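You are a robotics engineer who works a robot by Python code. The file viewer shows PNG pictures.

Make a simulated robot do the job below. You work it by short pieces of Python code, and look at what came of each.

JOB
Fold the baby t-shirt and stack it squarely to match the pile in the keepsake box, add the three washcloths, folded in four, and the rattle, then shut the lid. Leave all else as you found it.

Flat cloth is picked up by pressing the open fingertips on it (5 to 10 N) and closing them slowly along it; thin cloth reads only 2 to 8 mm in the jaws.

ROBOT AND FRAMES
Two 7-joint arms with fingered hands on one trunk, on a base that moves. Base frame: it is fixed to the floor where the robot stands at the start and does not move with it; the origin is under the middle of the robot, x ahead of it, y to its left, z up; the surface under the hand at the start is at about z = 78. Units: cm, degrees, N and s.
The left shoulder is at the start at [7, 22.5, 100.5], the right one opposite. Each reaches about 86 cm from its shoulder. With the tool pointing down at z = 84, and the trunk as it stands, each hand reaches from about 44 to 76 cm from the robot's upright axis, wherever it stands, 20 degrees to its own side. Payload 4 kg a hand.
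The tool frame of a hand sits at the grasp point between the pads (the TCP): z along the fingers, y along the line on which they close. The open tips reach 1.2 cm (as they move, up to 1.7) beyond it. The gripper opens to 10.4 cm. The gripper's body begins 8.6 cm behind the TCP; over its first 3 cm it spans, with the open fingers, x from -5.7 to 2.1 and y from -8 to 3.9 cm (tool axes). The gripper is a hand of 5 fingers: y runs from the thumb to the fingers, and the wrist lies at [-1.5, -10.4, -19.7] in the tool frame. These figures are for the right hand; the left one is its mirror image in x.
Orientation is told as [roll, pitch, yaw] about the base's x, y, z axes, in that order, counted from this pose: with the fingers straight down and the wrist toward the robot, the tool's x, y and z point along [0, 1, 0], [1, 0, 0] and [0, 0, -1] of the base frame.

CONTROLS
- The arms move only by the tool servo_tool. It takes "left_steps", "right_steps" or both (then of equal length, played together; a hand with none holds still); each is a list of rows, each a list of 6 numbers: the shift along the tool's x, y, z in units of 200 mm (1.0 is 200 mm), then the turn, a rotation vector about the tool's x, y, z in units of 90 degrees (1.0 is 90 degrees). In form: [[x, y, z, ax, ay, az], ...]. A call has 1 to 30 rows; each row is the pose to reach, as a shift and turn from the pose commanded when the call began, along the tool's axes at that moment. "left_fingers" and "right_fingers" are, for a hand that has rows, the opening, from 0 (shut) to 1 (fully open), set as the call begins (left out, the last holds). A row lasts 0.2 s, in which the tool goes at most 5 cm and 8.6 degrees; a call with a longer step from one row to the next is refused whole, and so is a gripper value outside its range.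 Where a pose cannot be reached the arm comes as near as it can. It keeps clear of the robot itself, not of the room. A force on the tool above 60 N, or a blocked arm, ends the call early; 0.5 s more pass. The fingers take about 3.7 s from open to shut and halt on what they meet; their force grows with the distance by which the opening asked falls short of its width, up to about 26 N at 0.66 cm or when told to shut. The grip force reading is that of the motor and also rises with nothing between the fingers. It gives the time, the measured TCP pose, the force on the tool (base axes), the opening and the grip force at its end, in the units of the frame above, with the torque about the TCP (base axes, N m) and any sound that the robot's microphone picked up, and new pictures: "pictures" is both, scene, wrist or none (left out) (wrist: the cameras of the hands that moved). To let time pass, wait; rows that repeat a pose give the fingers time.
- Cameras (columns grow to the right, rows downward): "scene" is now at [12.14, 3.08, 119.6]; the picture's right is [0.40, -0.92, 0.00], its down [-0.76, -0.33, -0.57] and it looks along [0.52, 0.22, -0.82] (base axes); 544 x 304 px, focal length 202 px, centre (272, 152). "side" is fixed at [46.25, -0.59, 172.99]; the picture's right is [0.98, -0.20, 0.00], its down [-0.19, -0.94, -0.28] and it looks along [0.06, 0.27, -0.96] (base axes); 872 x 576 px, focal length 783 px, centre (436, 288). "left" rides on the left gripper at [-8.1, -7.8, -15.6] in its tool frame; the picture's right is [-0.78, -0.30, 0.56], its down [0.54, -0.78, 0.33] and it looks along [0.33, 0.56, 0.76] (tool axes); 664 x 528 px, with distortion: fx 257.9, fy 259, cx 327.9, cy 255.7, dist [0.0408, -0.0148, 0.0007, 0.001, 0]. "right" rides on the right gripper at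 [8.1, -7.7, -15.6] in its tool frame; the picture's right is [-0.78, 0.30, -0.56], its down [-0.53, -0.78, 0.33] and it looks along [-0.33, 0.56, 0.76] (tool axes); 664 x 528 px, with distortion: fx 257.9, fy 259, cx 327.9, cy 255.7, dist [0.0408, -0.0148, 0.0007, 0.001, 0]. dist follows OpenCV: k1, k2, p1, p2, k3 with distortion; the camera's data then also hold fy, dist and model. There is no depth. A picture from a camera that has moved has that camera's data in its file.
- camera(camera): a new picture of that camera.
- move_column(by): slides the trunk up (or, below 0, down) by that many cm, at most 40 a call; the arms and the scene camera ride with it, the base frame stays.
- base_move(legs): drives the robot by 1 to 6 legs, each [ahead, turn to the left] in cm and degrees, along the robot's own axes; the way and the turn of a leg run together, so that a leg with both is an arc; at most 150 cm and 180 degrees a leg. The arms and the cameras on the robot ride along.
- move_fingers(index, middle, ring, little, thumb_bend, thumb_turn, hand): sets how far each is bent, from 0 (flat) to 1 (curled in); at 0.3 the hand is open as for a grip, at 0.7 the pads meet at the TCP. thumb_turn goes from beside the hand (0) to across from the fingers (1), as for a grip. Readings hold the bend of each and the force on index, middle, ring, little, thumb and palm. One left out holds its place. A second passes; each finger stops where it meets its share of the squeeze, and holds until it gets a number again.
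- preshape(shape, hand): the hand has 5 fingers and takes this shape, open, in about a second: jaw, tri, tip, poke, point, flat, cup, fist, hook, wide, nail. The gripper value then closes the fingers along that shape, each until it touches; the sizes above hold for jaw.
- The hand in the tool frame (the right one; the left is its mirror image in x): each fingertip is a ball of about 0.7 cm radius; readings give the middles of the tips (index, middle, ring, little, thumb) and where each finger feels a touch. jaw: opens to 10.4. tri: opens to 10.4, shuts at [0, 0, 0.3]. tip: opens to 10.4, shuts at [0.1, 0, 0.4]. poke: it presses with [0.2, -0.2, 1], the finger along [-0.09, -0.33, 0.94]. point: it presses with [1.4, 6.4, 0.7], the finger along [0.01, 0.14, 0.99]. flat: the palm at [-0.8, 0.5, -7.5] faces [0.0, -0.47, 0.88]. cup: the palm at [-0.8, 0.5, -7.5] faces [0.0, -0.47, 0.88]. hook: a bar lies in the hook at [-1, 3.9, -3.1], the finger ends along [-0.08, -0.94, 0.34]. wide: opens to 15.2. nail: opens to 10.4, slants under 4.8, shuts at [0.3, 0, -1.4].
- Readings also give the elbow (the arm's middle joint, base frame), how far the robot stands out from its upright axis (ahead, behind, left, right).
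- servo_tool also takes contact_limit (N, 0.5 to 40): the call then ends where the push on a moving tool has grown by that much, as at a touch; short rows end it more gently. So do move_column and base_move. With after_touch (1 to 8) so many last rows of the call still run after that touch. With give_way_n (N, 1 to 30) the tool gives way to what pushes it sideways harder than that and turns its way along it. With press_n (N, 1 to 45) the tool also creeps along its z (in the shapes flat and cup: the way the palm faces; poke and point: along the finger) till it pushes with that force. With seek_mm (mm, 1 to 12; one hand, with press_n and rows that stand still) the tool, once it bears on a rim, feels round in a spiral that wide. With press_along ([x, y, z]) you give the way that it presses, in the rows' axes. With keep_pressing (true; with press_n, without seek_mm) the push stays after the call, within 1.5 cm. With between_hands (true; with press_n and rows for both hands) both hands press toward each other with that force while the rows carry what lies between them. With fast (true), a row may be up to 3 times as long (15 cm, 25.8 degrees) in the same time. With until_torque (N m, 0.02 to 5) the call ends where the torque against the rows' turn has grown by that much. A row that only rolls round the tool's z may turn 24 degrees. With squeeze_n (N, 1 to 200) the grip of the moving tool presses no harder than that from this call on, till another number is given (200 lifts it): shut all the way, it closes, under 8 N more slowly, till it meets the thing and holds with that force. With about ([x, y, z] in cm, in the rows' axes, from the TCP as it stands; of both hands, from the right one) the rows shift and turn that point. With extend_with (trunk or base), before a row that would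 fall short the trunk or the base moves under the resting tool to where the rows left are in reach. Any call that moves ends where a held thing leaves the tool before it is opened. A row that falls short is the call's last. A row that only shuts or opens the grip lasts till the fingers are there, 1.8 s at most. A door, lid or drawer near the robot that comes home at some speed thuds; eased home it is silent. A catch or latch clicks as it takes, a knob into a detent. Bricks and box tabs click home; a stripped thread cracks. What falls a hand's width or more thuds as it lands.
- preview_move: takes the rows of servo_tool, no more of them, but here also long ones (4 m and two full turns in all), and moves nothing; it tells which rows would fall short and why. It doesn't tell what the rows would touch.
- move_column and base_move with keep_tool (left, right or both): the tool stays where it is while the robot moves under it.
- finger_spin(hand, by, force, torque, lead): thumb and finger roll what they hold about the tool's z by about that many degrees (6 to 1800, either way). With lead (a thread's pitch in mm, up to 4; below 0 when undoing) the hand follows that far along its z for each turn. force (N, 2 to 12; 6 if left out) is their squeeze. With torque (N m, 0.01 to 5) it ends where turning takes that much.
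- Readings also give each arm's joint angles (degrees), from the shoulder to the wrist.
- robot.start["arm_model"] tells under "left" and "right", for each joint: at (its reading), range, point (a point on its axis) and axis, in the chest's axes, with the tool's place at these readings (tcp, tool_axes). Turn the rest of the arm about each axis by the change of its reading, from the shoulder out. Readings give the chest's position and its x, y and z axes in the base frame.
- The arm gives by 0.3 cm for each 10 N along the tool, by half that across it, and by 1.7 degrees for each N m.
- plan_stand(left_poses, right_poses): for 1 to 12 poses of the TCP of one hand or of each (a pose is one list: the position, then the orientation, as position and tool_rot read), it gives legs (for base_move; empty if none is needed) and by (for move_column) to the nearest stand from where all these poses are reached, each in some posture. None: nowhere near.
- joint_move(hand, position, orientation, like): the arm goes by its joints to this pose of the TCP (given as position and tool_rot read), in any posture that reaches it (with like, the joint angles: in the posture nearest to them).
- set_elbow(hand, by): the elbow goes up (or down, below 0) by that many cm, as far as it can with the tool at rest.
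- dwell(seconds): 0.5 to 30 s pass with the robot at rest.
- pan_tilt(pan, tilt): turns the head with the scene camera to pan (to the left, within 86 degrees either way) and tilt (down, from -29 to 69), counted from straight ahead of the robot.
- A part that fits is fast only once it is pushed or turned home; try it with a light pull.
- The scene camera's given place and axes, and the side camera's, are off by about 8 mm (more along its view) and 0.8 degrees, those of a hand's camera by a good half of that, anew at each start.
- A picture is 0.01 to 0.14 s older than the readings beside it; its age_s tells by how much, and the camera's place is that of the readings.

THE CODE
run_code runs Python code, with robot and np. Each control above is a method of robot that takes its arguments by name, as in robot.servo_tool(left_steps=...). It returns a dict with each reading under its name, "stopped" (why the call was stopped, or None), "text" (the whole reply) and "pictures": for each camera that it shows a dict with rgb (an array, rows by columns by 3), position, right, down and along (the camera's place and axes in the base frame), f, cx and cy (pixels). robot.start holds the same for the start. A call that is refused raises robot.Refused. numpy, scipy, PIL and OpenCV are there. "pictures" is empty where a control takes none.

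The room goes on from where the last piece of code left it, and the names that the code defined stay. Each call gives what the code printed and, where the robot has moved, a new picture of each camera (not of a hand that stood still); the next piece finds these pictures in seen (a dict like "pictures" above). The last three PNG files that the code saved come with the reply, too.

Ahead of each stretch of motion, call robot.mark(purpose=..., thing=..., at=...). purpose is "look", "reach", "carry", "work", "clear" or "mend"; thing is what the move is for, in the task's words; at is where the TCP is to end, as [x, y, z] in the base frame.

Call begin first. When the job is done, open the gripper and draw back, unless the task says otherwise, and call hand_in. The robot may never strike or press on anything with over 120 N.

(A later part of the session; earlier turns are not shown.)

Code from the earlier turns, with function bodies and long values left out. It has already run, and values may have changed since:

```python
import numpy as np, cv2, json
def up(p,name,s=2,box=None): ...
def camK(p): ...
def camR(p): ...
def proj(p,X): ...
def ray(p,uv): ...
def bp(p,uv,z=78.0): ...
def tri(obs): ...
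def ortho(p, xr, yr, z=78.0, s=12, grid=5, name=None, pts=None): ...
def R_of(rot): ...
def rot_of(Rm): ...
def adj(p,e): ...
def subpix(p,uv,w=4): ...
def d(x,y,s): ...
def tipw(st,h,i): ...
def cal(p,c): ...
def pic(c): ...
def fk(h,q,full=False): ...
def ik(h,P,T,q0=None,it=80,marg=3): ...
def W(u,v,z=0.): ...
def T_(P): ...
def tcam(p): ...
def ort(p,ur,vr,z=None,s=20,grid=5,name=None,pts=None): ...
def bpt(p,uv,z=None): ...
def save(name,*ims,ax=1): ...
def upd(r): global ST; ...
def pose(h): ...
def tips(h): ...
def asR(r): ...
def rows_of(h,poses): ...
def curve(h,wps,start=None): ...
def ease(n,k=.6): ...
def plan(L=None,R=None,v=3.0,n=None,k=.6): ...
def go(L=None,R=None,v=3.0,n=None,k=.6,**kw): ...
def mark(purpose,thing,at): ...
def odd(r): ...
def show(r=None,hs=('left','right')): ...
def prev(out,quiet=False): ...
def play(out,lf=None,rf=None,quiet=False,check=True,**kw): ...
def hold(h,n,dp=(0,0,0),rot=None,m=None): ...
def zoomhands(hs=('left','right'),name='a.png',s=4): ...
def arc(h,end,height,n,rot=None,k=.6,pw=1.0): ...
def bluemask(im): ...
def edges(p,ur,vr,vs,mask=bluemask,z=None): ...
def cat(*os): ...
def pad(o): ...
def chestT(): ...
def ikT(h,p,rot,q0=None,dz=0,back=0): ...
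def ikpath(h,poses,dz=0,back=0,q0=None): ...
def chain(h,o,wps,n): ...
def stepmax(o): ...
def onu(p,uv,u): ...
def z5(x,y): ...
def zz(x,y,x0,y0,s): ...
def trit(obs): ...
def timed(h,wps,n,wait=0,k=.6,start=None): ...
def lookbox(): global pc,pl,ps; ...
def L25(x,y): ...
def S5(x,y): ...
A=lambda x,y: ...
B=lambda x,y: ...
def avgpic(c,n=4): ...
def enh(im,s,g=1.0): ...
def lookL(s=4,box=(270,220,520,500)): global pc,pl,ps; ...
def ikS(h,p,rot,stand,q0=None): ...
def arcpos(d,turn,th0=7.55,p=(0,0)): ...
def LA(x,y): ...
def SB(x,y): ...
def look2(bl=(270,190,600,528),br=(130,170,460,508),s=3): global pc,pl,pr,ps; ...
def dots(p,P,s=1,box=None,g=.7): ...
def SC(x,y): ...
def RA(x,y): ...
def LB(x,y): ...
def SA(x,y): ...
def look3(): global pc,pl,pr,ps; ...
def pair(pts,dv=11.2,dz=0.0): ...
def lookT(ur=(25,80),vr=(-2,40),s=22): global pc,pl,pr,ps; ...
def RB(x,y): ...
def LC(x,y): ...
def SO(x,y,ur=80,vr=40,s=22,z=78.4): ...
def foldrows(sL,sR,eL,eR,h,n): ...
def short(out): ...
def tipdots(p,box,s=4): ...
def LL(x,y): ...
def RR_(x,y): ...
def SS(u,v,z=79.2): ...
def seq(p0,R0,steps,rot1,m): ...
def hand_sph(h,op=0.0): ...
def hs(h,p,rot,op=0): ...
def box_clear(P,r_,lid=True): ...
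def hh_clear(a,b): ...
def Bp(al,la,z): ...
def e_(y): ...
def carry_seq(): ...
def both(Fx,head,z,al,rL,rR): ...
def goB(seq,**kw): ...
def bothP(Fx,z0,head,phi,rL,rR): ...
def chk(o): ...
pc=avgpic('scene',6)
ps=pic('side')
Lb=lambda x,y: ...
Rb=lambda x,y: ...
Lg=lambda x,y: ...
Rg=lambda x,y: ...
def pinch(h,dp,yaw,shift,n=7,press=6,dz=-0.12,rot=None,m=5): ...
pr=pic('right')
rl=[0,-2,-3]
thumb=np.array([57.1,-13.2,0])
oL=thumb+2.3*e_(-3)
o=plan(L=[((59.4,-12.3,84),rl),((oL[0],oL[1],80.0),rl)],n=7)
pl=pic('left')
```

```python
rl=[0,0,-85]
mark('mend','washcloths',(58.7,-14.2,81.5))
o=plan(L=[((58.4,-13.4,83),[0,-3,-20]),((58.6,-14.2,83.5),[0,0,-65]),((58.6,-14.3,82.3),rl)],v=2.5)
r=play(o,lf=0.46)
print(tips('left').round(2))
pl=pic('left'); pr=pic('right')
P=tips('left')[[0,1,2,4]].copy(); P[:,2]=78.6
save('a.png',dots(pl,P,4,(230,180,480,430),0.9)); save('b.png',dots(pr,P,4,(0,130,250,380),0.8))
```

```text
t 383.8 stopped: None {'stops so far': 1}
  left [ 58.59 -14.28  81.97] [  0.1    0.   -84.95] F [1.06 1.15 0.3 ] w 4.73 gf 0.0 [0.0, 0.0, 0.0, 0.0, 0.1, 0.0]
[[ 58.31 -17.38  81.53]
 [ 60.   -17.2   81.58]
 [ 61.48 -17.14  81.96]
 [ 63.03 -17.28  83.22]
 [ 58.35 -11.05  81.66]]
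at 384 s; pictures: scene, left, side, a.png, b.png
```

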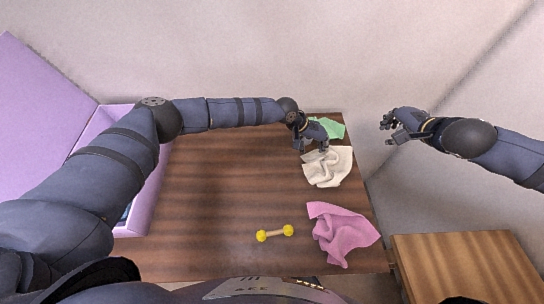

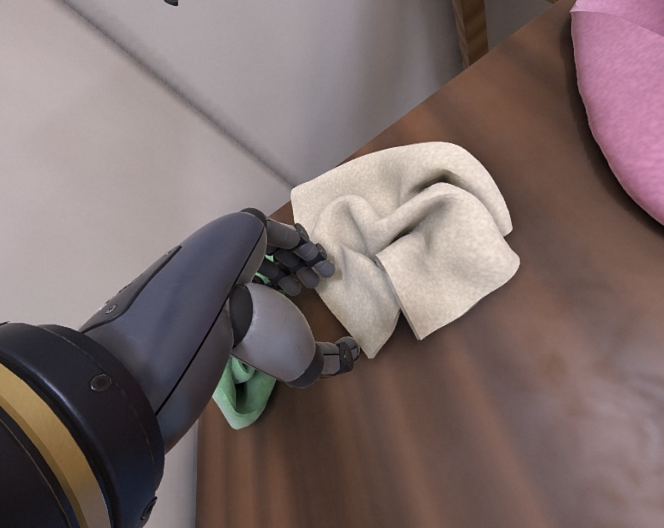

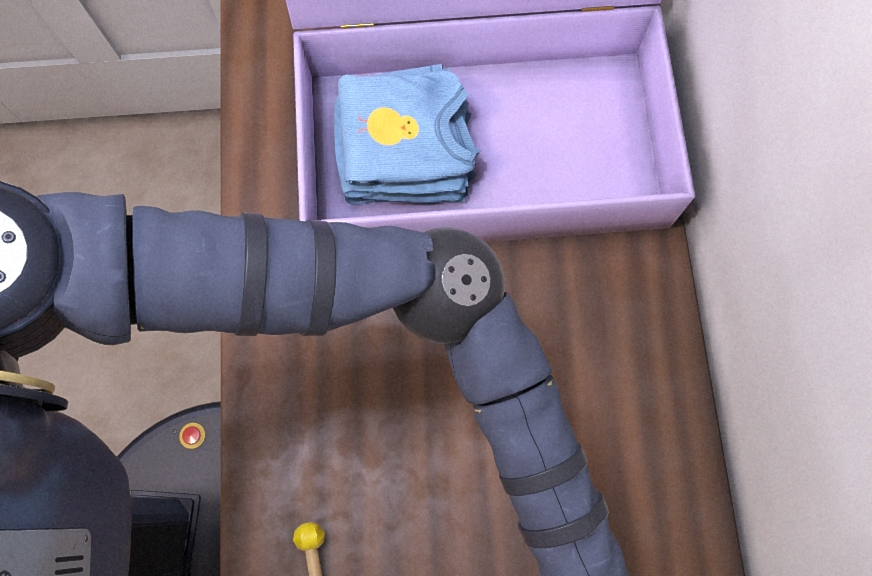

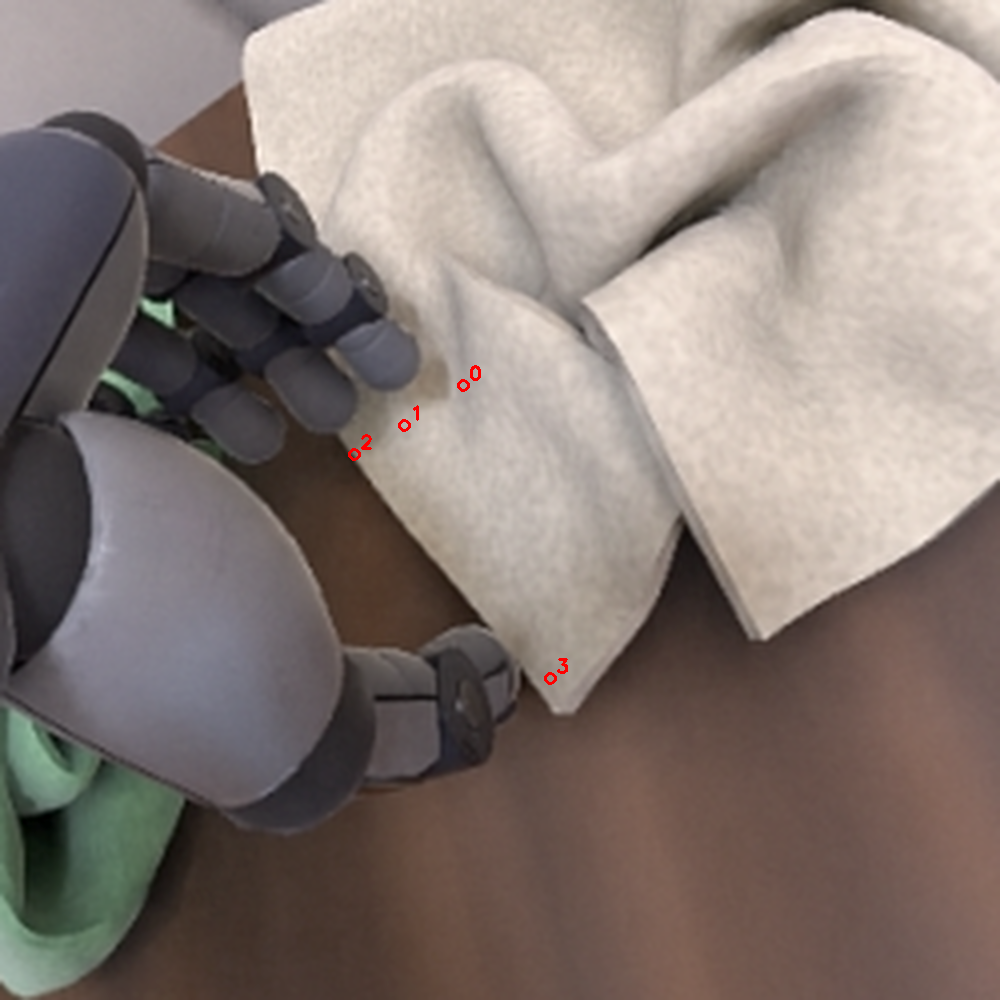

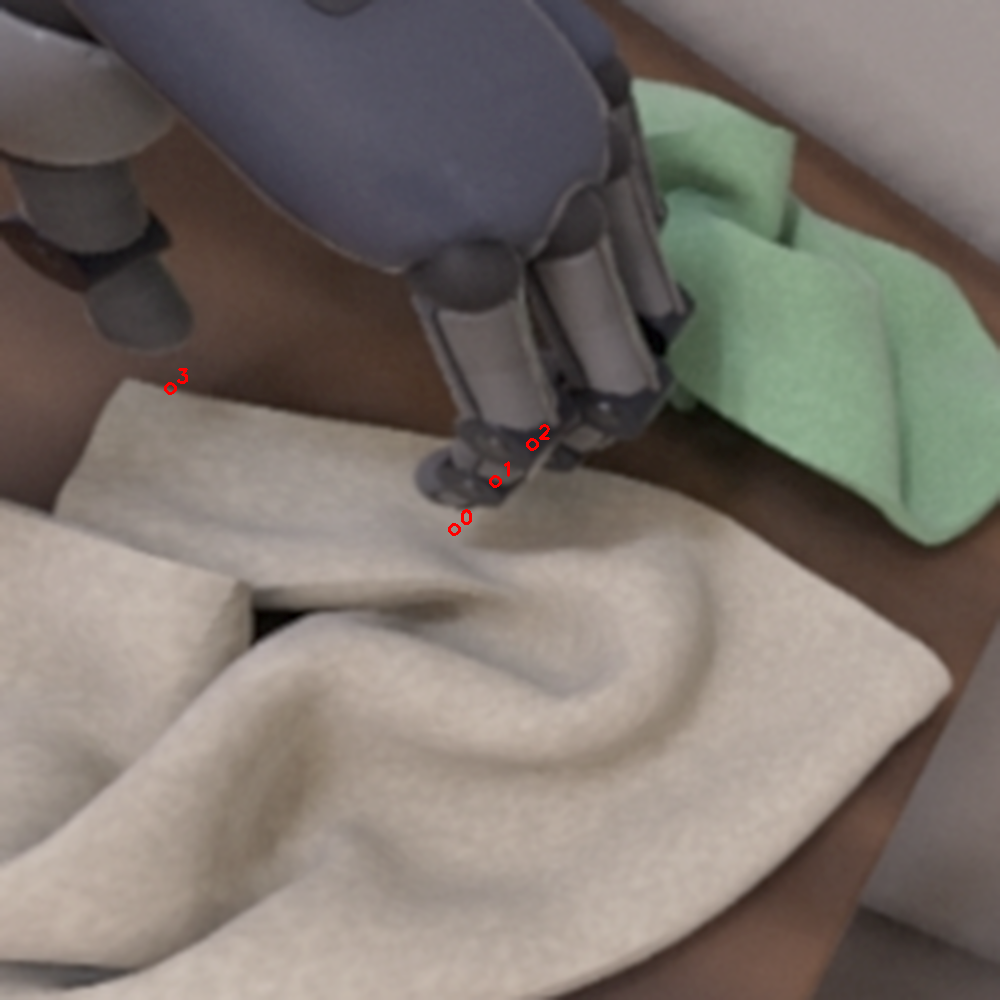

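```python
mark('mend','washcloths',(58.3,-16,79.4))
r=go(L=[((58.2,-14.6,79.9),[0,-2,-85])],n=3,quiet=True)
r=play({'left':hold('left',5)},press_n=8,check=False)
print(tips('left').round(2))
r=play({'left':hold('left',11,(*(1.2*e_(-85))[:2],-0.05),rot=[0,-4,-85],m=8)},lf=0,check=False)
print(tips('left').round(2))
pl=pic('left'); pr=pic('right'); save('a.png',enh(pl['rgb'][180:430,230:480],4,0.9)); save('b.png',enh(pr['rgb'][130:380,0:250],4,0.8))
```

```text
t 386.0 stopped: None {'stops so far': 1}
  left [ 58.16 -14.61  79.34] [ -0.1   -1.8  -84.95] F [0.91 3.05 9.4 ] w 4.79 gf 0.1 [0.0, 0.0, 0.1, 0.0, 0.0, 0.1]
[[ 57.88 -17.73  79.  ]
 [ 59.47 -17.63  79.04]
 [ 61.05 -17.48  79.42]
 [ 62.6  -17.57  80.68]
 [ 57.92 -11.4   78.93]]
t 388.7 stopped: None {'stops so far': 1}
  left [ 58.38 -15.82  79.37] [  0.    -3.9  -85.05] F [2.31 2.32 7.5 ] w 0.0 gf 26.2 [0.0, 0.0, 0.0, 0.0, 0.1, 0.1]
[[ 57.68 -16.04  78.97]
 [ 59.25 -15.96  79.  ]
 [ 61.1  -15.64  79.36]
 [ 62.61 -15.53  80.66]
 [ 58.18 -14.38  79.04]]
at 389 s; pictures: scene, left, side, a.png, b.png
```

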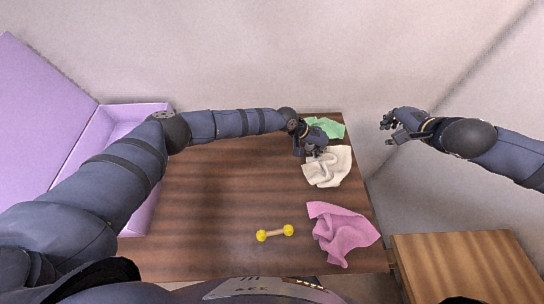

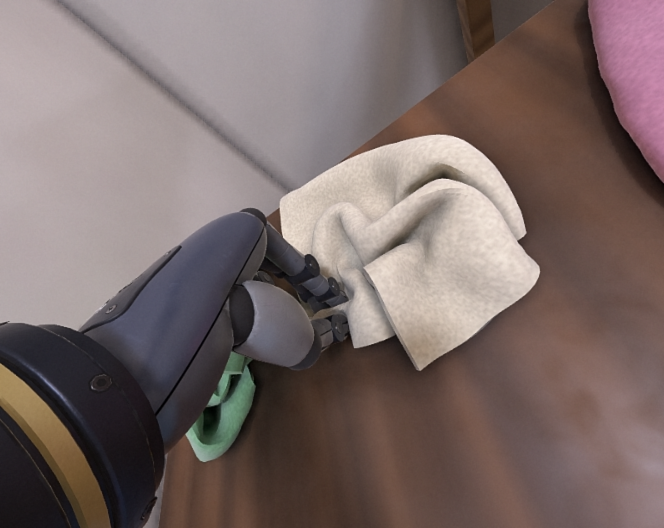

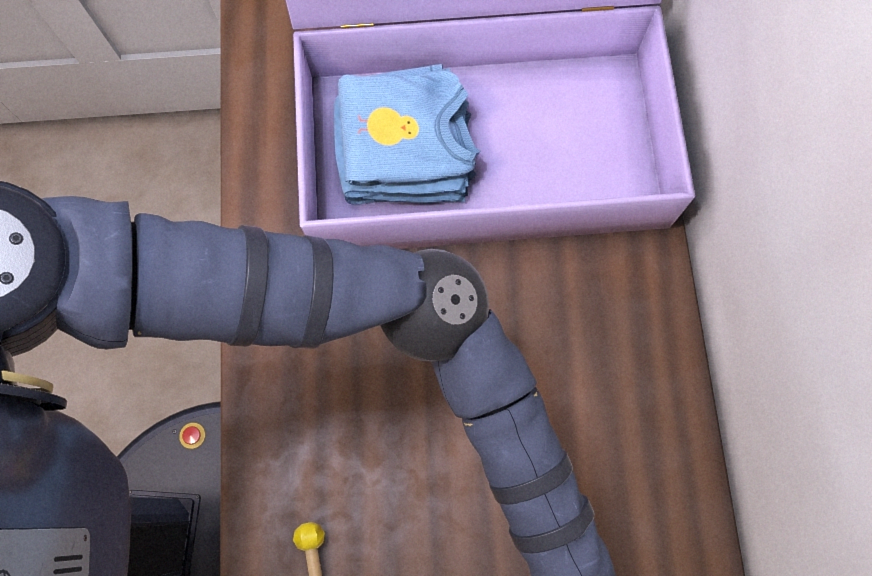

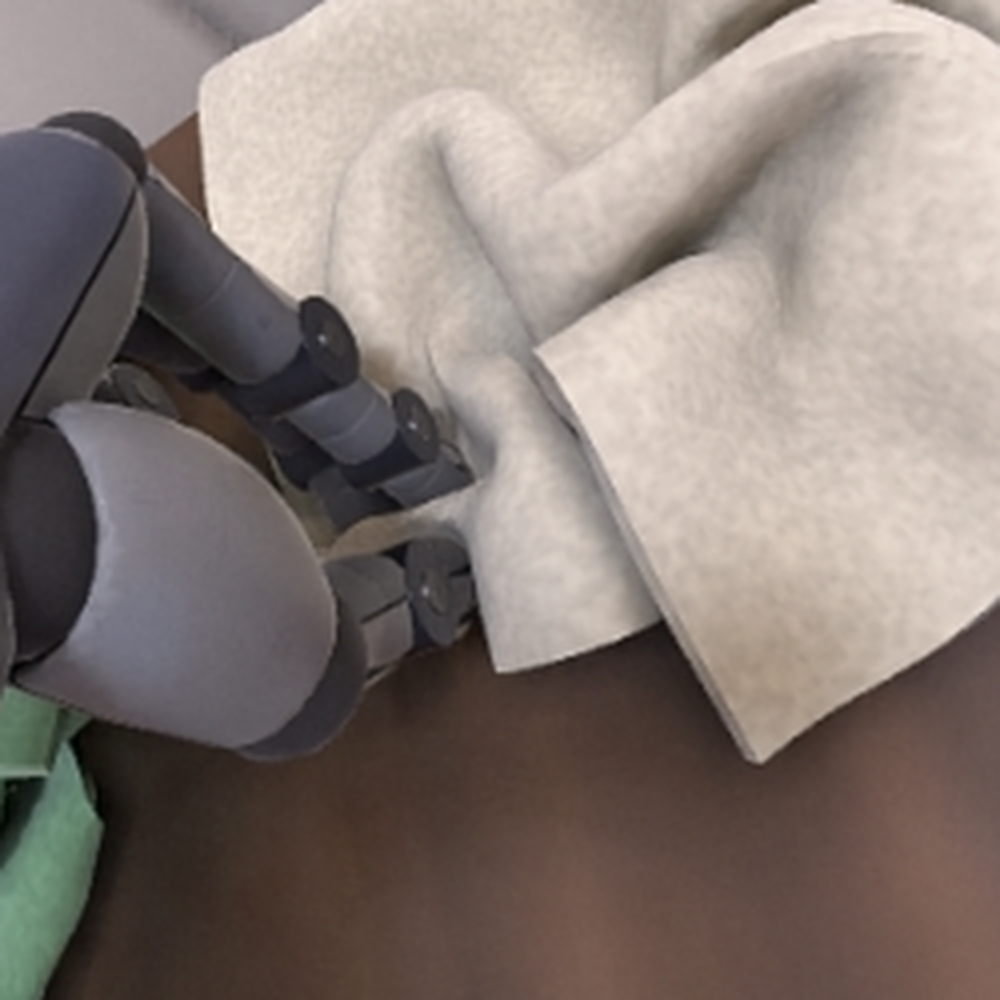

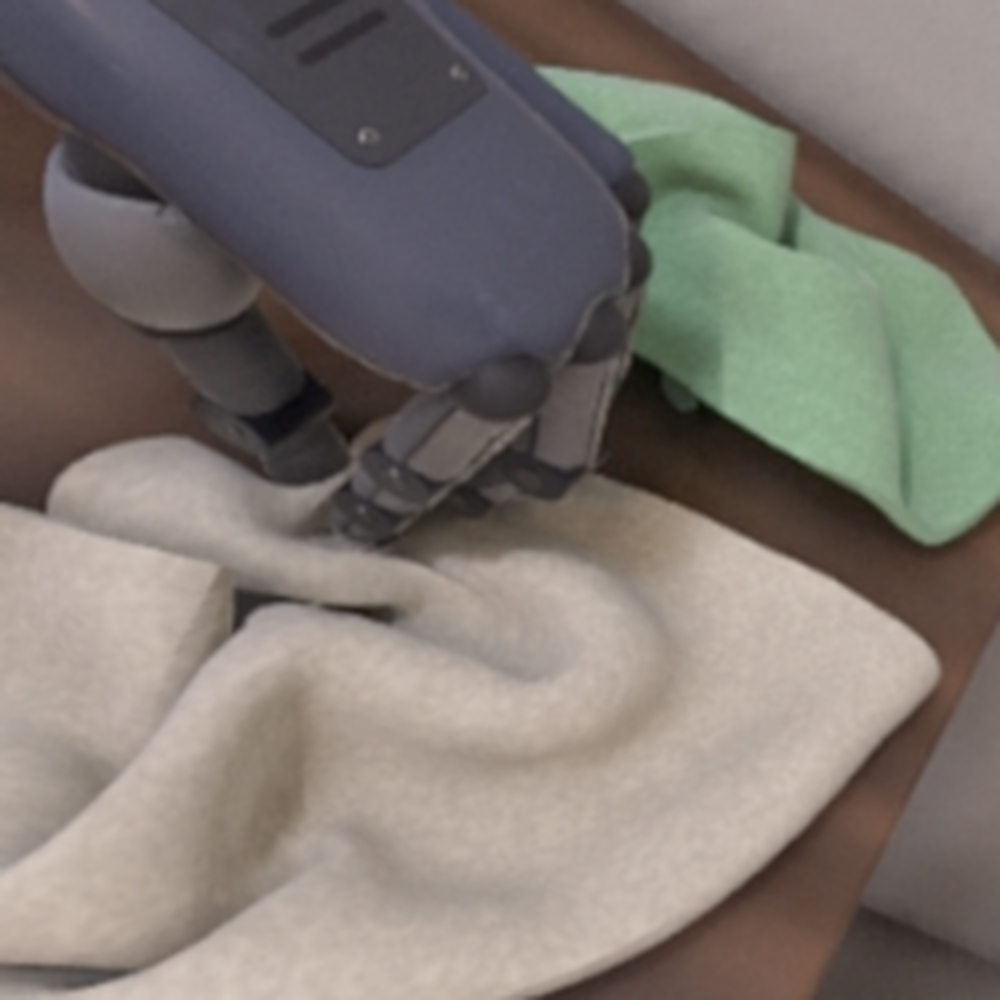

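```python
mark('carry','washcloths',(57,14,106))
o=plan(L=[((58.2,-15,86),[0,-8,-83]),((57.5,-9,97),[0,-22,-72]),((57,3,105),[0,-33,-60]),((57,14,106),[0,-35,-50])],R=[((54,-28,96),[0,-12,5]),((52,-18,96),[0,-14,15])],v=3.0)
chk(o)
r=play(o)
lookT()
save('a.png',enh(pr['rgb'],2,0.8)); save('b.png',enh(pl['rgb'],2,0.9)); up(pc,'c.png',6,(170,60,370,260))
```

```text
hh 11.2 box [np.float64(15.5), np.float64(22.7)]
t 392.2 stopped: None {'stops so far': 1}
  left [ 56.86  14.06 105.53] [ -0.1  -34.9  -49.85] F [ 0.27  0.24 -0.8 ] w 0.0 gf 26.0 [0.0, 0.0, 0.0, 0.0, 0.0, 0.1]
  right [ 51.94 -17.98  95.95] [ -0.1  -13.9   15.15] F [ 0.11  1.43 -0.3 ] w 2.84 gf 0.1 [0.0, 0.0, 0.1, 0.0, 0.0, 0.0]
at 393 s; pictures: scene, right, left, side, a.png, b.png, c.png
```

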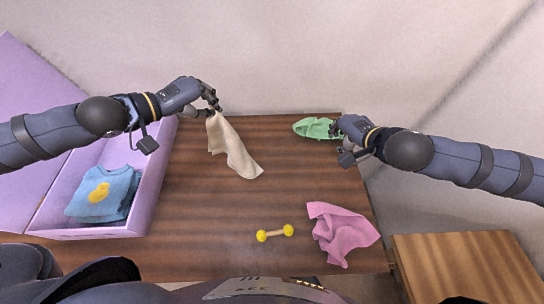

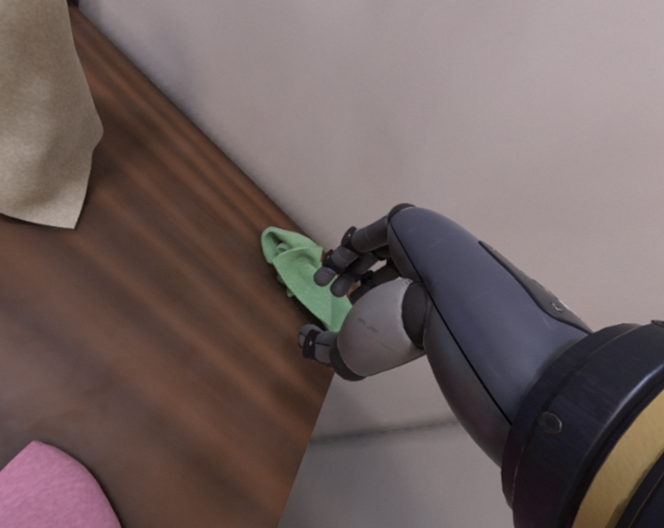

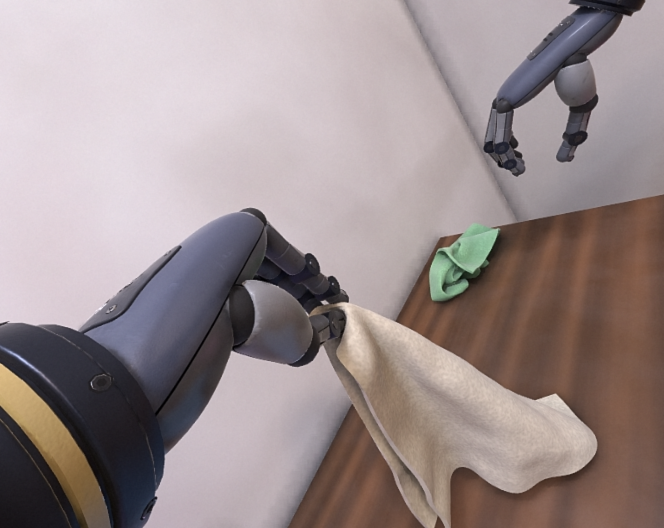

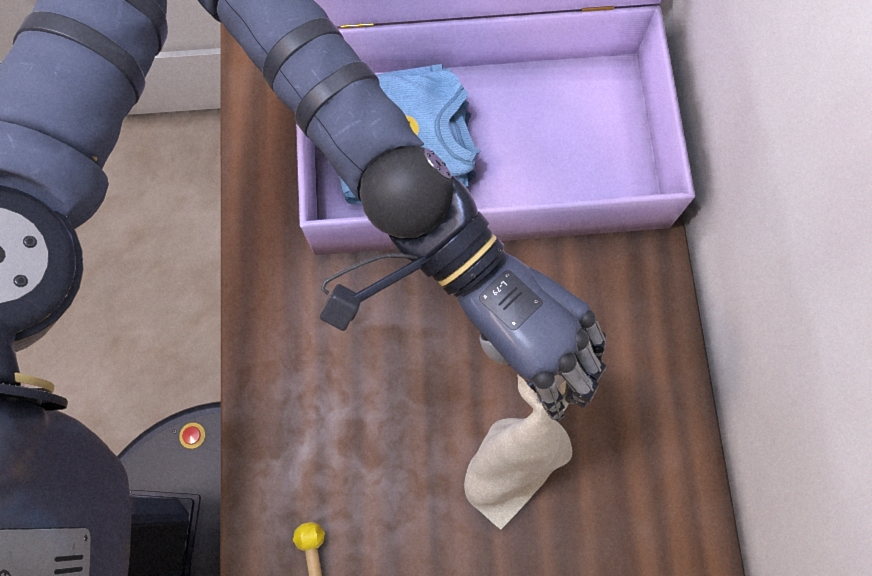

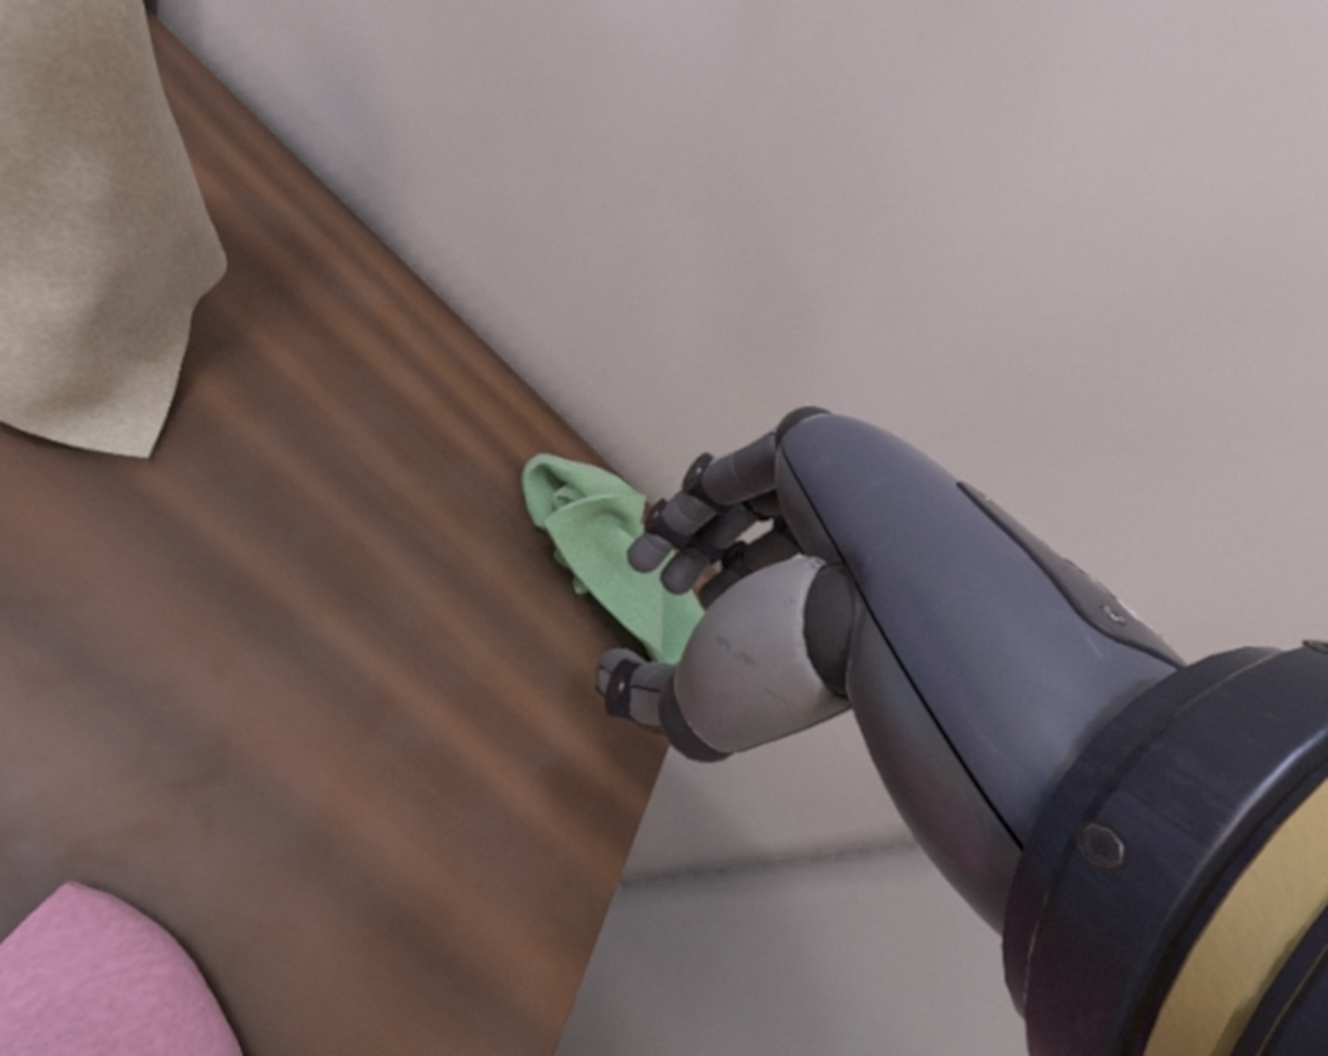

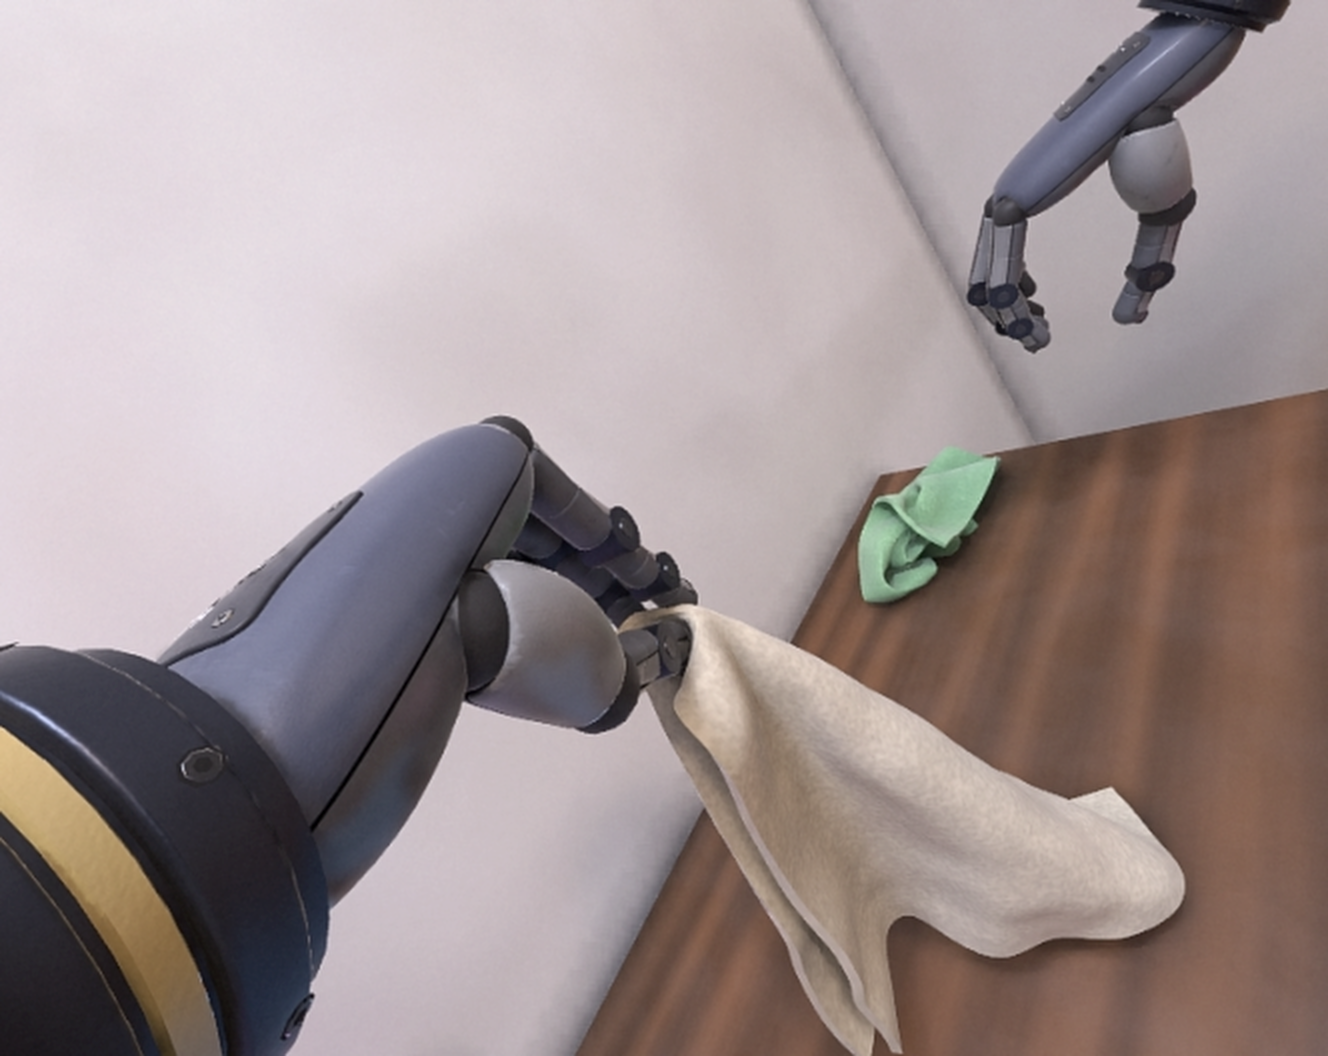

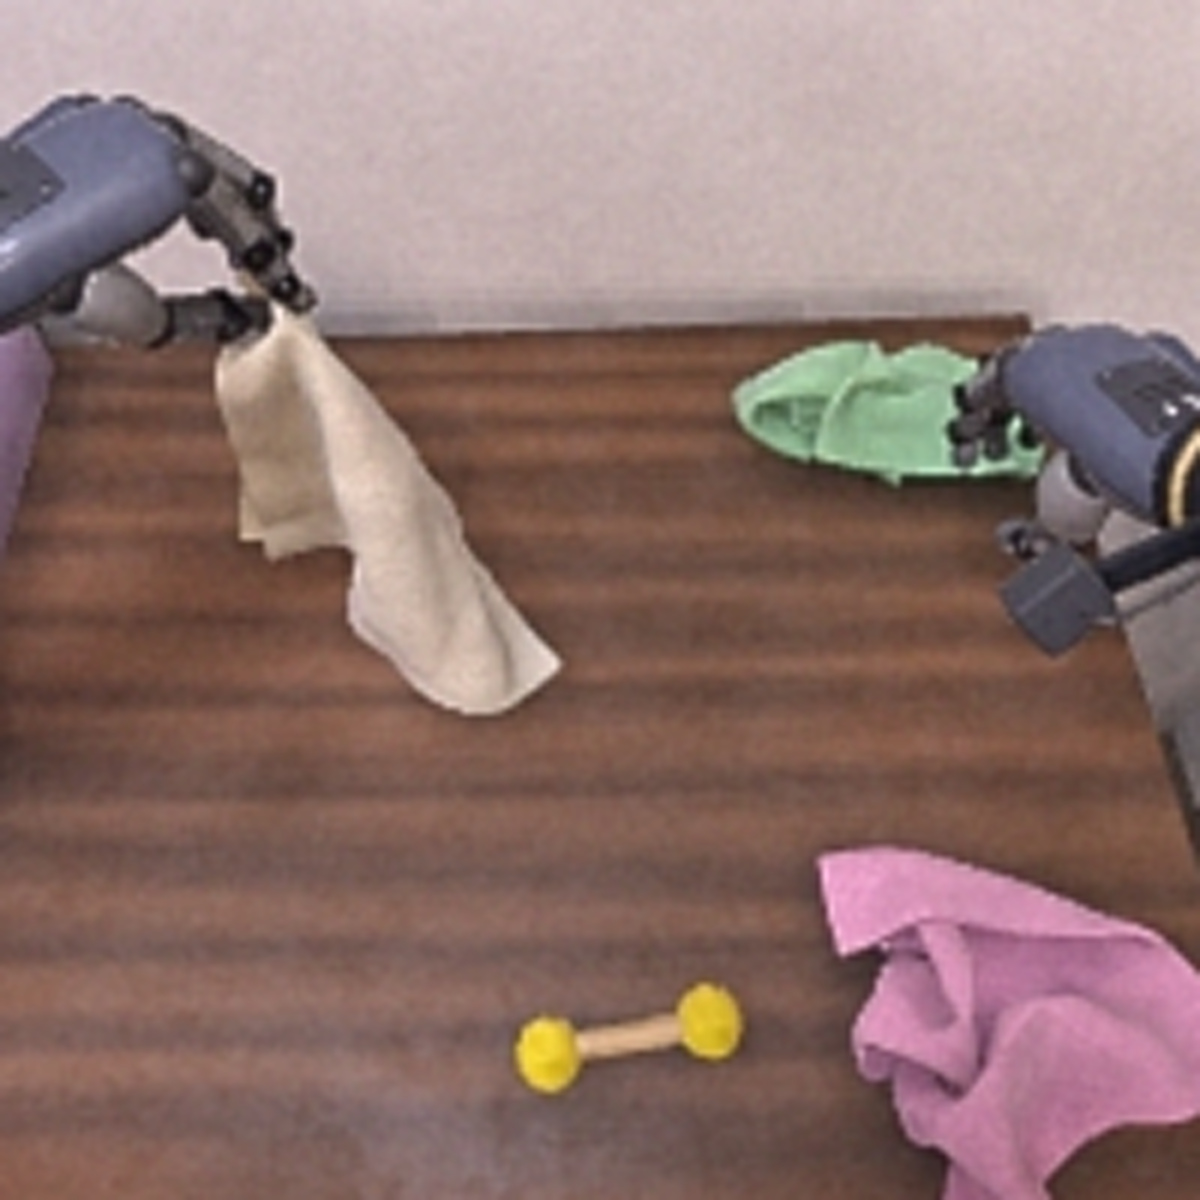

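```python
S_=lambda x,y:(pc,zz(x,y,170,60,6))
c1=trit([(pl,(451,526)),S_(270,560)]); c2=trit([(pl,(435,531)),S_(240,540)])
c3=trit([(pl,(556,394)),S_(562,662),(ps,(501,529)),(pr,(75,229))])
print(c1,c2,c3)
p=pose('left')[0]
for c in (c1,c2,c3): print(np.linalg.norm(c[0]-p))
print(trit([(pl,(450,460)),S_(352,548)]))
```

```text
(array([57.16, 19.82, 83.86]), [[-3.0, -3.8], [-0.2, 0.8]]) (array([56.93, 20.85, 86.31]), [[-3.5, -4.5], [-0.2, 0.9]]) (array([53.07,  3.36, 78.23]), [[4.1, 1.3], [0.1, 0.2], [1.4, -0.0], [2.0, -1.9]])
22.420913818993263
20.388285450699986
29.569552765357578
(array([58.86, 15.35, 82.99]), [[1.6, 1.4], [0.1, -0.4]])
at 393 s; pictures: none, as the robot has not moved
```

```python
mark('work','washcloths',(67,1,84))
o=plan(L=[((54,19,110),[0,-32,-48]),((50.5,22.5,111),[0,-30,-45])],v=2.5)
o2={'left':timed('left',[((52,20.5,105),[0,-24,-45]),((57,14,96),[0,-12,-45]),((63,6.5,88.5),[0,0,-45]),((67,1.5,84),[0,8,-45])],14,start=(o['left'][-1][0],[0,-30,-45]))}
t={'left':o['left']+[o['left'][-1]]*2+o2['left']}
r=play(t)
lookT((30,80),(-15,35),22)
up(pc,'c.png',6,(170,60,370,260))
```

```text
t 398.2 stopped: None {'stops so far': 1}
  left [67.11  1.42 84.08] [  0.     7.7  -45.35] F [ 1.53  2.93 -0.2 ] w 0.0 gf 25.7 [0.0, 0.1, 0.0, 0.0, 0.0, 0.0]
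at 398 s; pictures: scene, left, side, a.png, c.png
```

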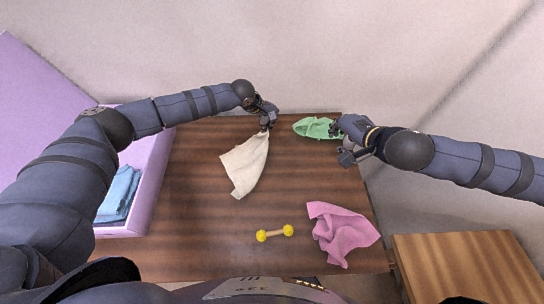

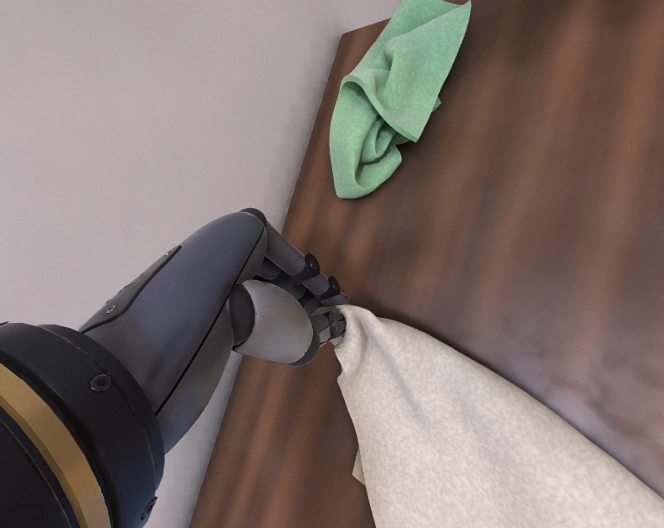

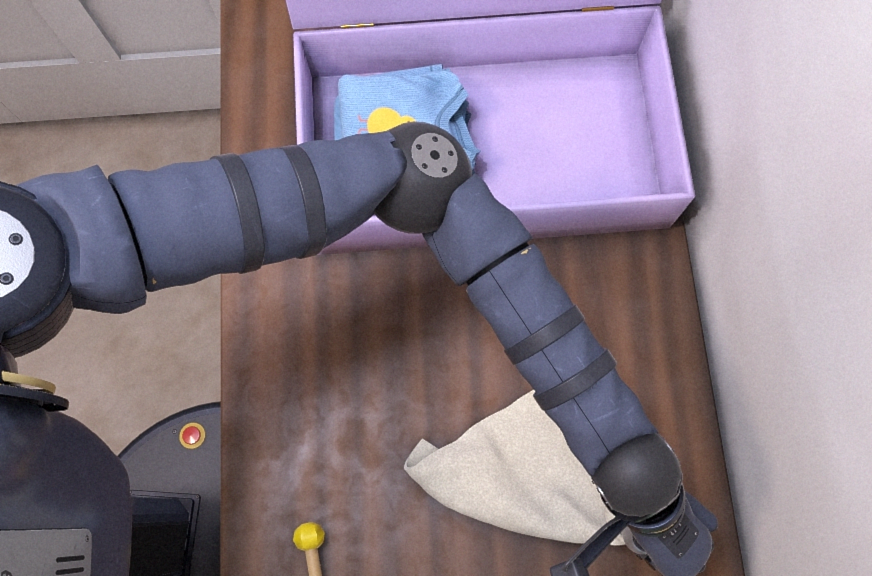

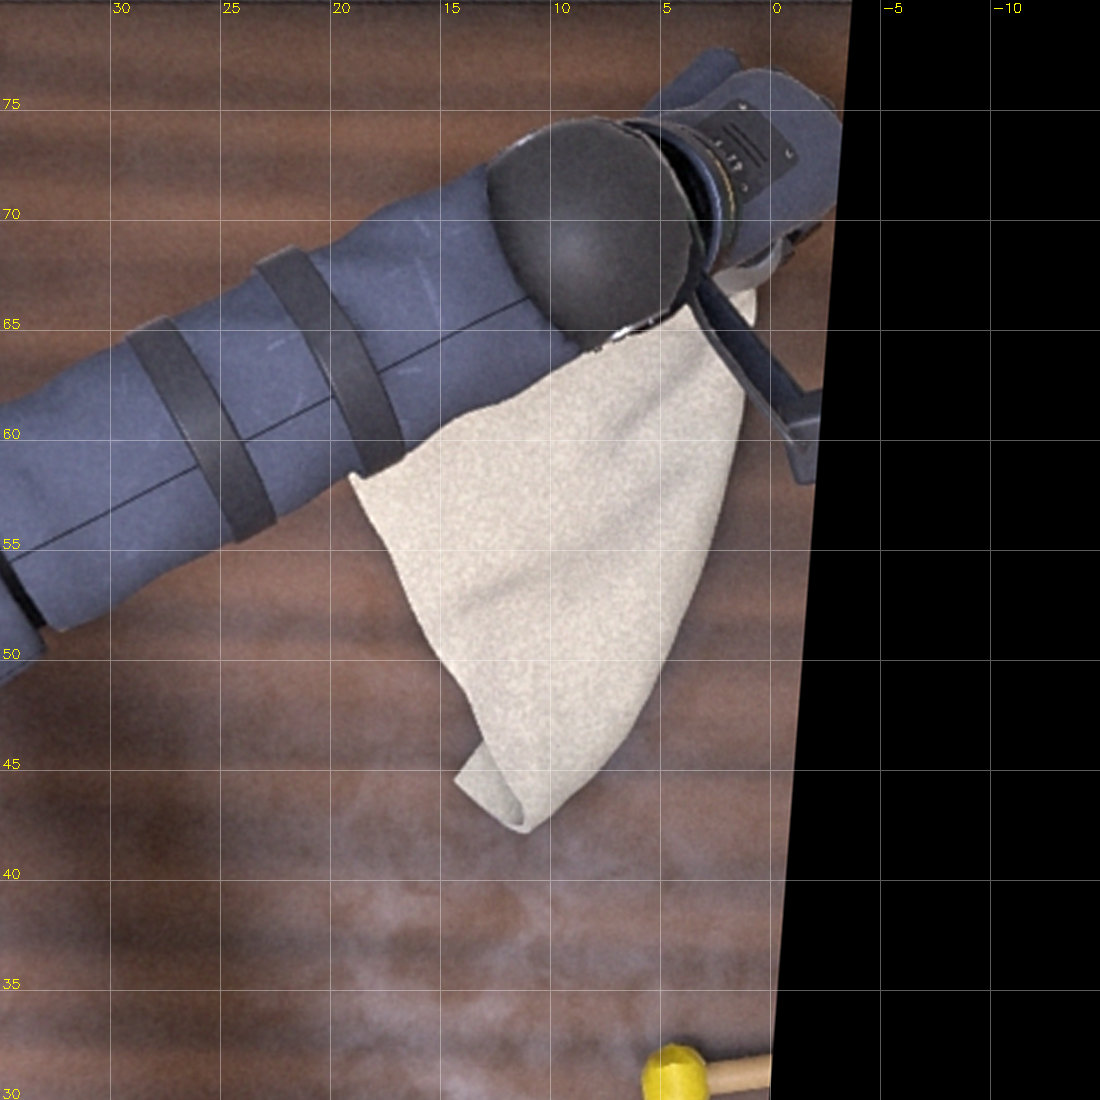

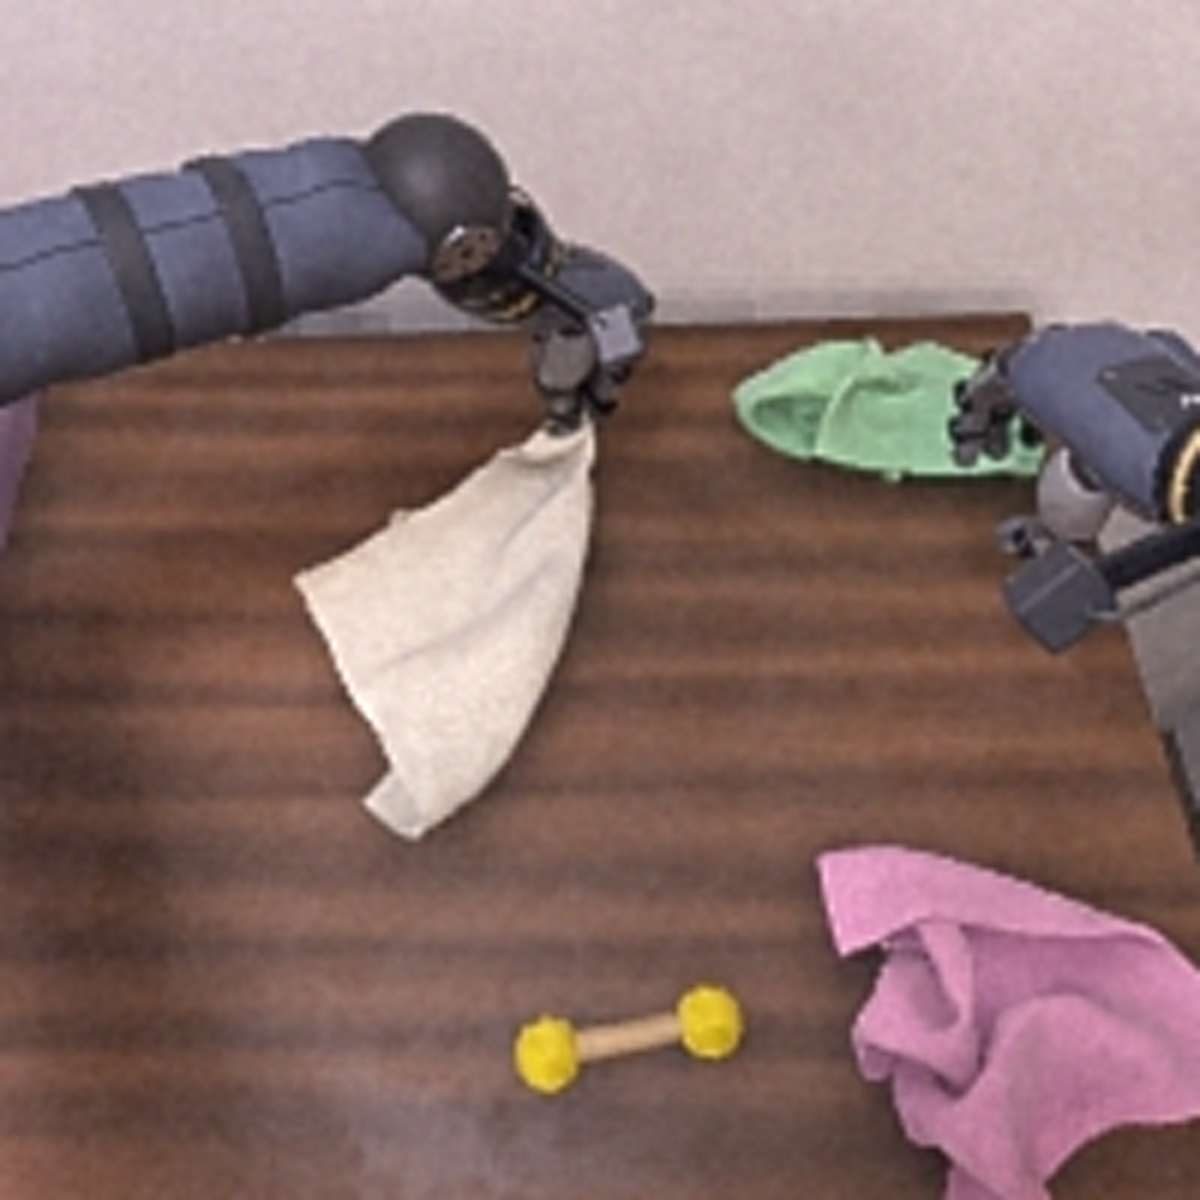

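```python
mark('reach','washcloths',(57.5,16,85))
r=go(L=[((67.8,1.0,80.6),[0,4,-45])],n=3,quiet=True)
oL_=hold('left',3,(0.4,-0.4,0.2))
oL_+=timed('left',[((68.4,0.6,84),[0,0,-47]),((64,8,88),[0,-2,-70]),((58,16,85.5),[0,-2,-95])],12,start=(oL_[-1][0],[0,4,-45]))
oR_=timed('right',[((58,-12,92),[0,-8,0]),((64.5,-2,88),[0,-2,-15])],9,wait=6)
o={'left':oL_,'right':oR_}; chk(o)
r=play(o,lf=0.45,rf=0.45)
lookT((40,80),(-10,30),26)
save('b.png',enh(pl['rgb'][100:500,230:630],3,0.9)); save('c.png',enh(pr['rgb'][150:528,50:430],3,0.8))
```

```text
hh 7.5 box [np.float64(4.8), np.float64(11.4)]
t 402.7 stopped: None {'stops so far': 1}
  left [57.99 15.95 85.55] [  0.1   -2.1  -94.55] F [ 1.05  1.96 -1.5 ] w 4.56 gf 0.1 [0.0, 0.0, 0.0, 0.0, 0.1, 0.0]
  right [64.47 -1.98 88.01] [  0.    -2.1  -14.75] F [ 1.96  1.17 -1.2 ] w 4.57 gf 0.1 [0.0, 0.1, 0.0, 0.1, 0.1, 0.0]
at 403 s; pictures: scene, right, left, side, a.png, b.png, c.png
```

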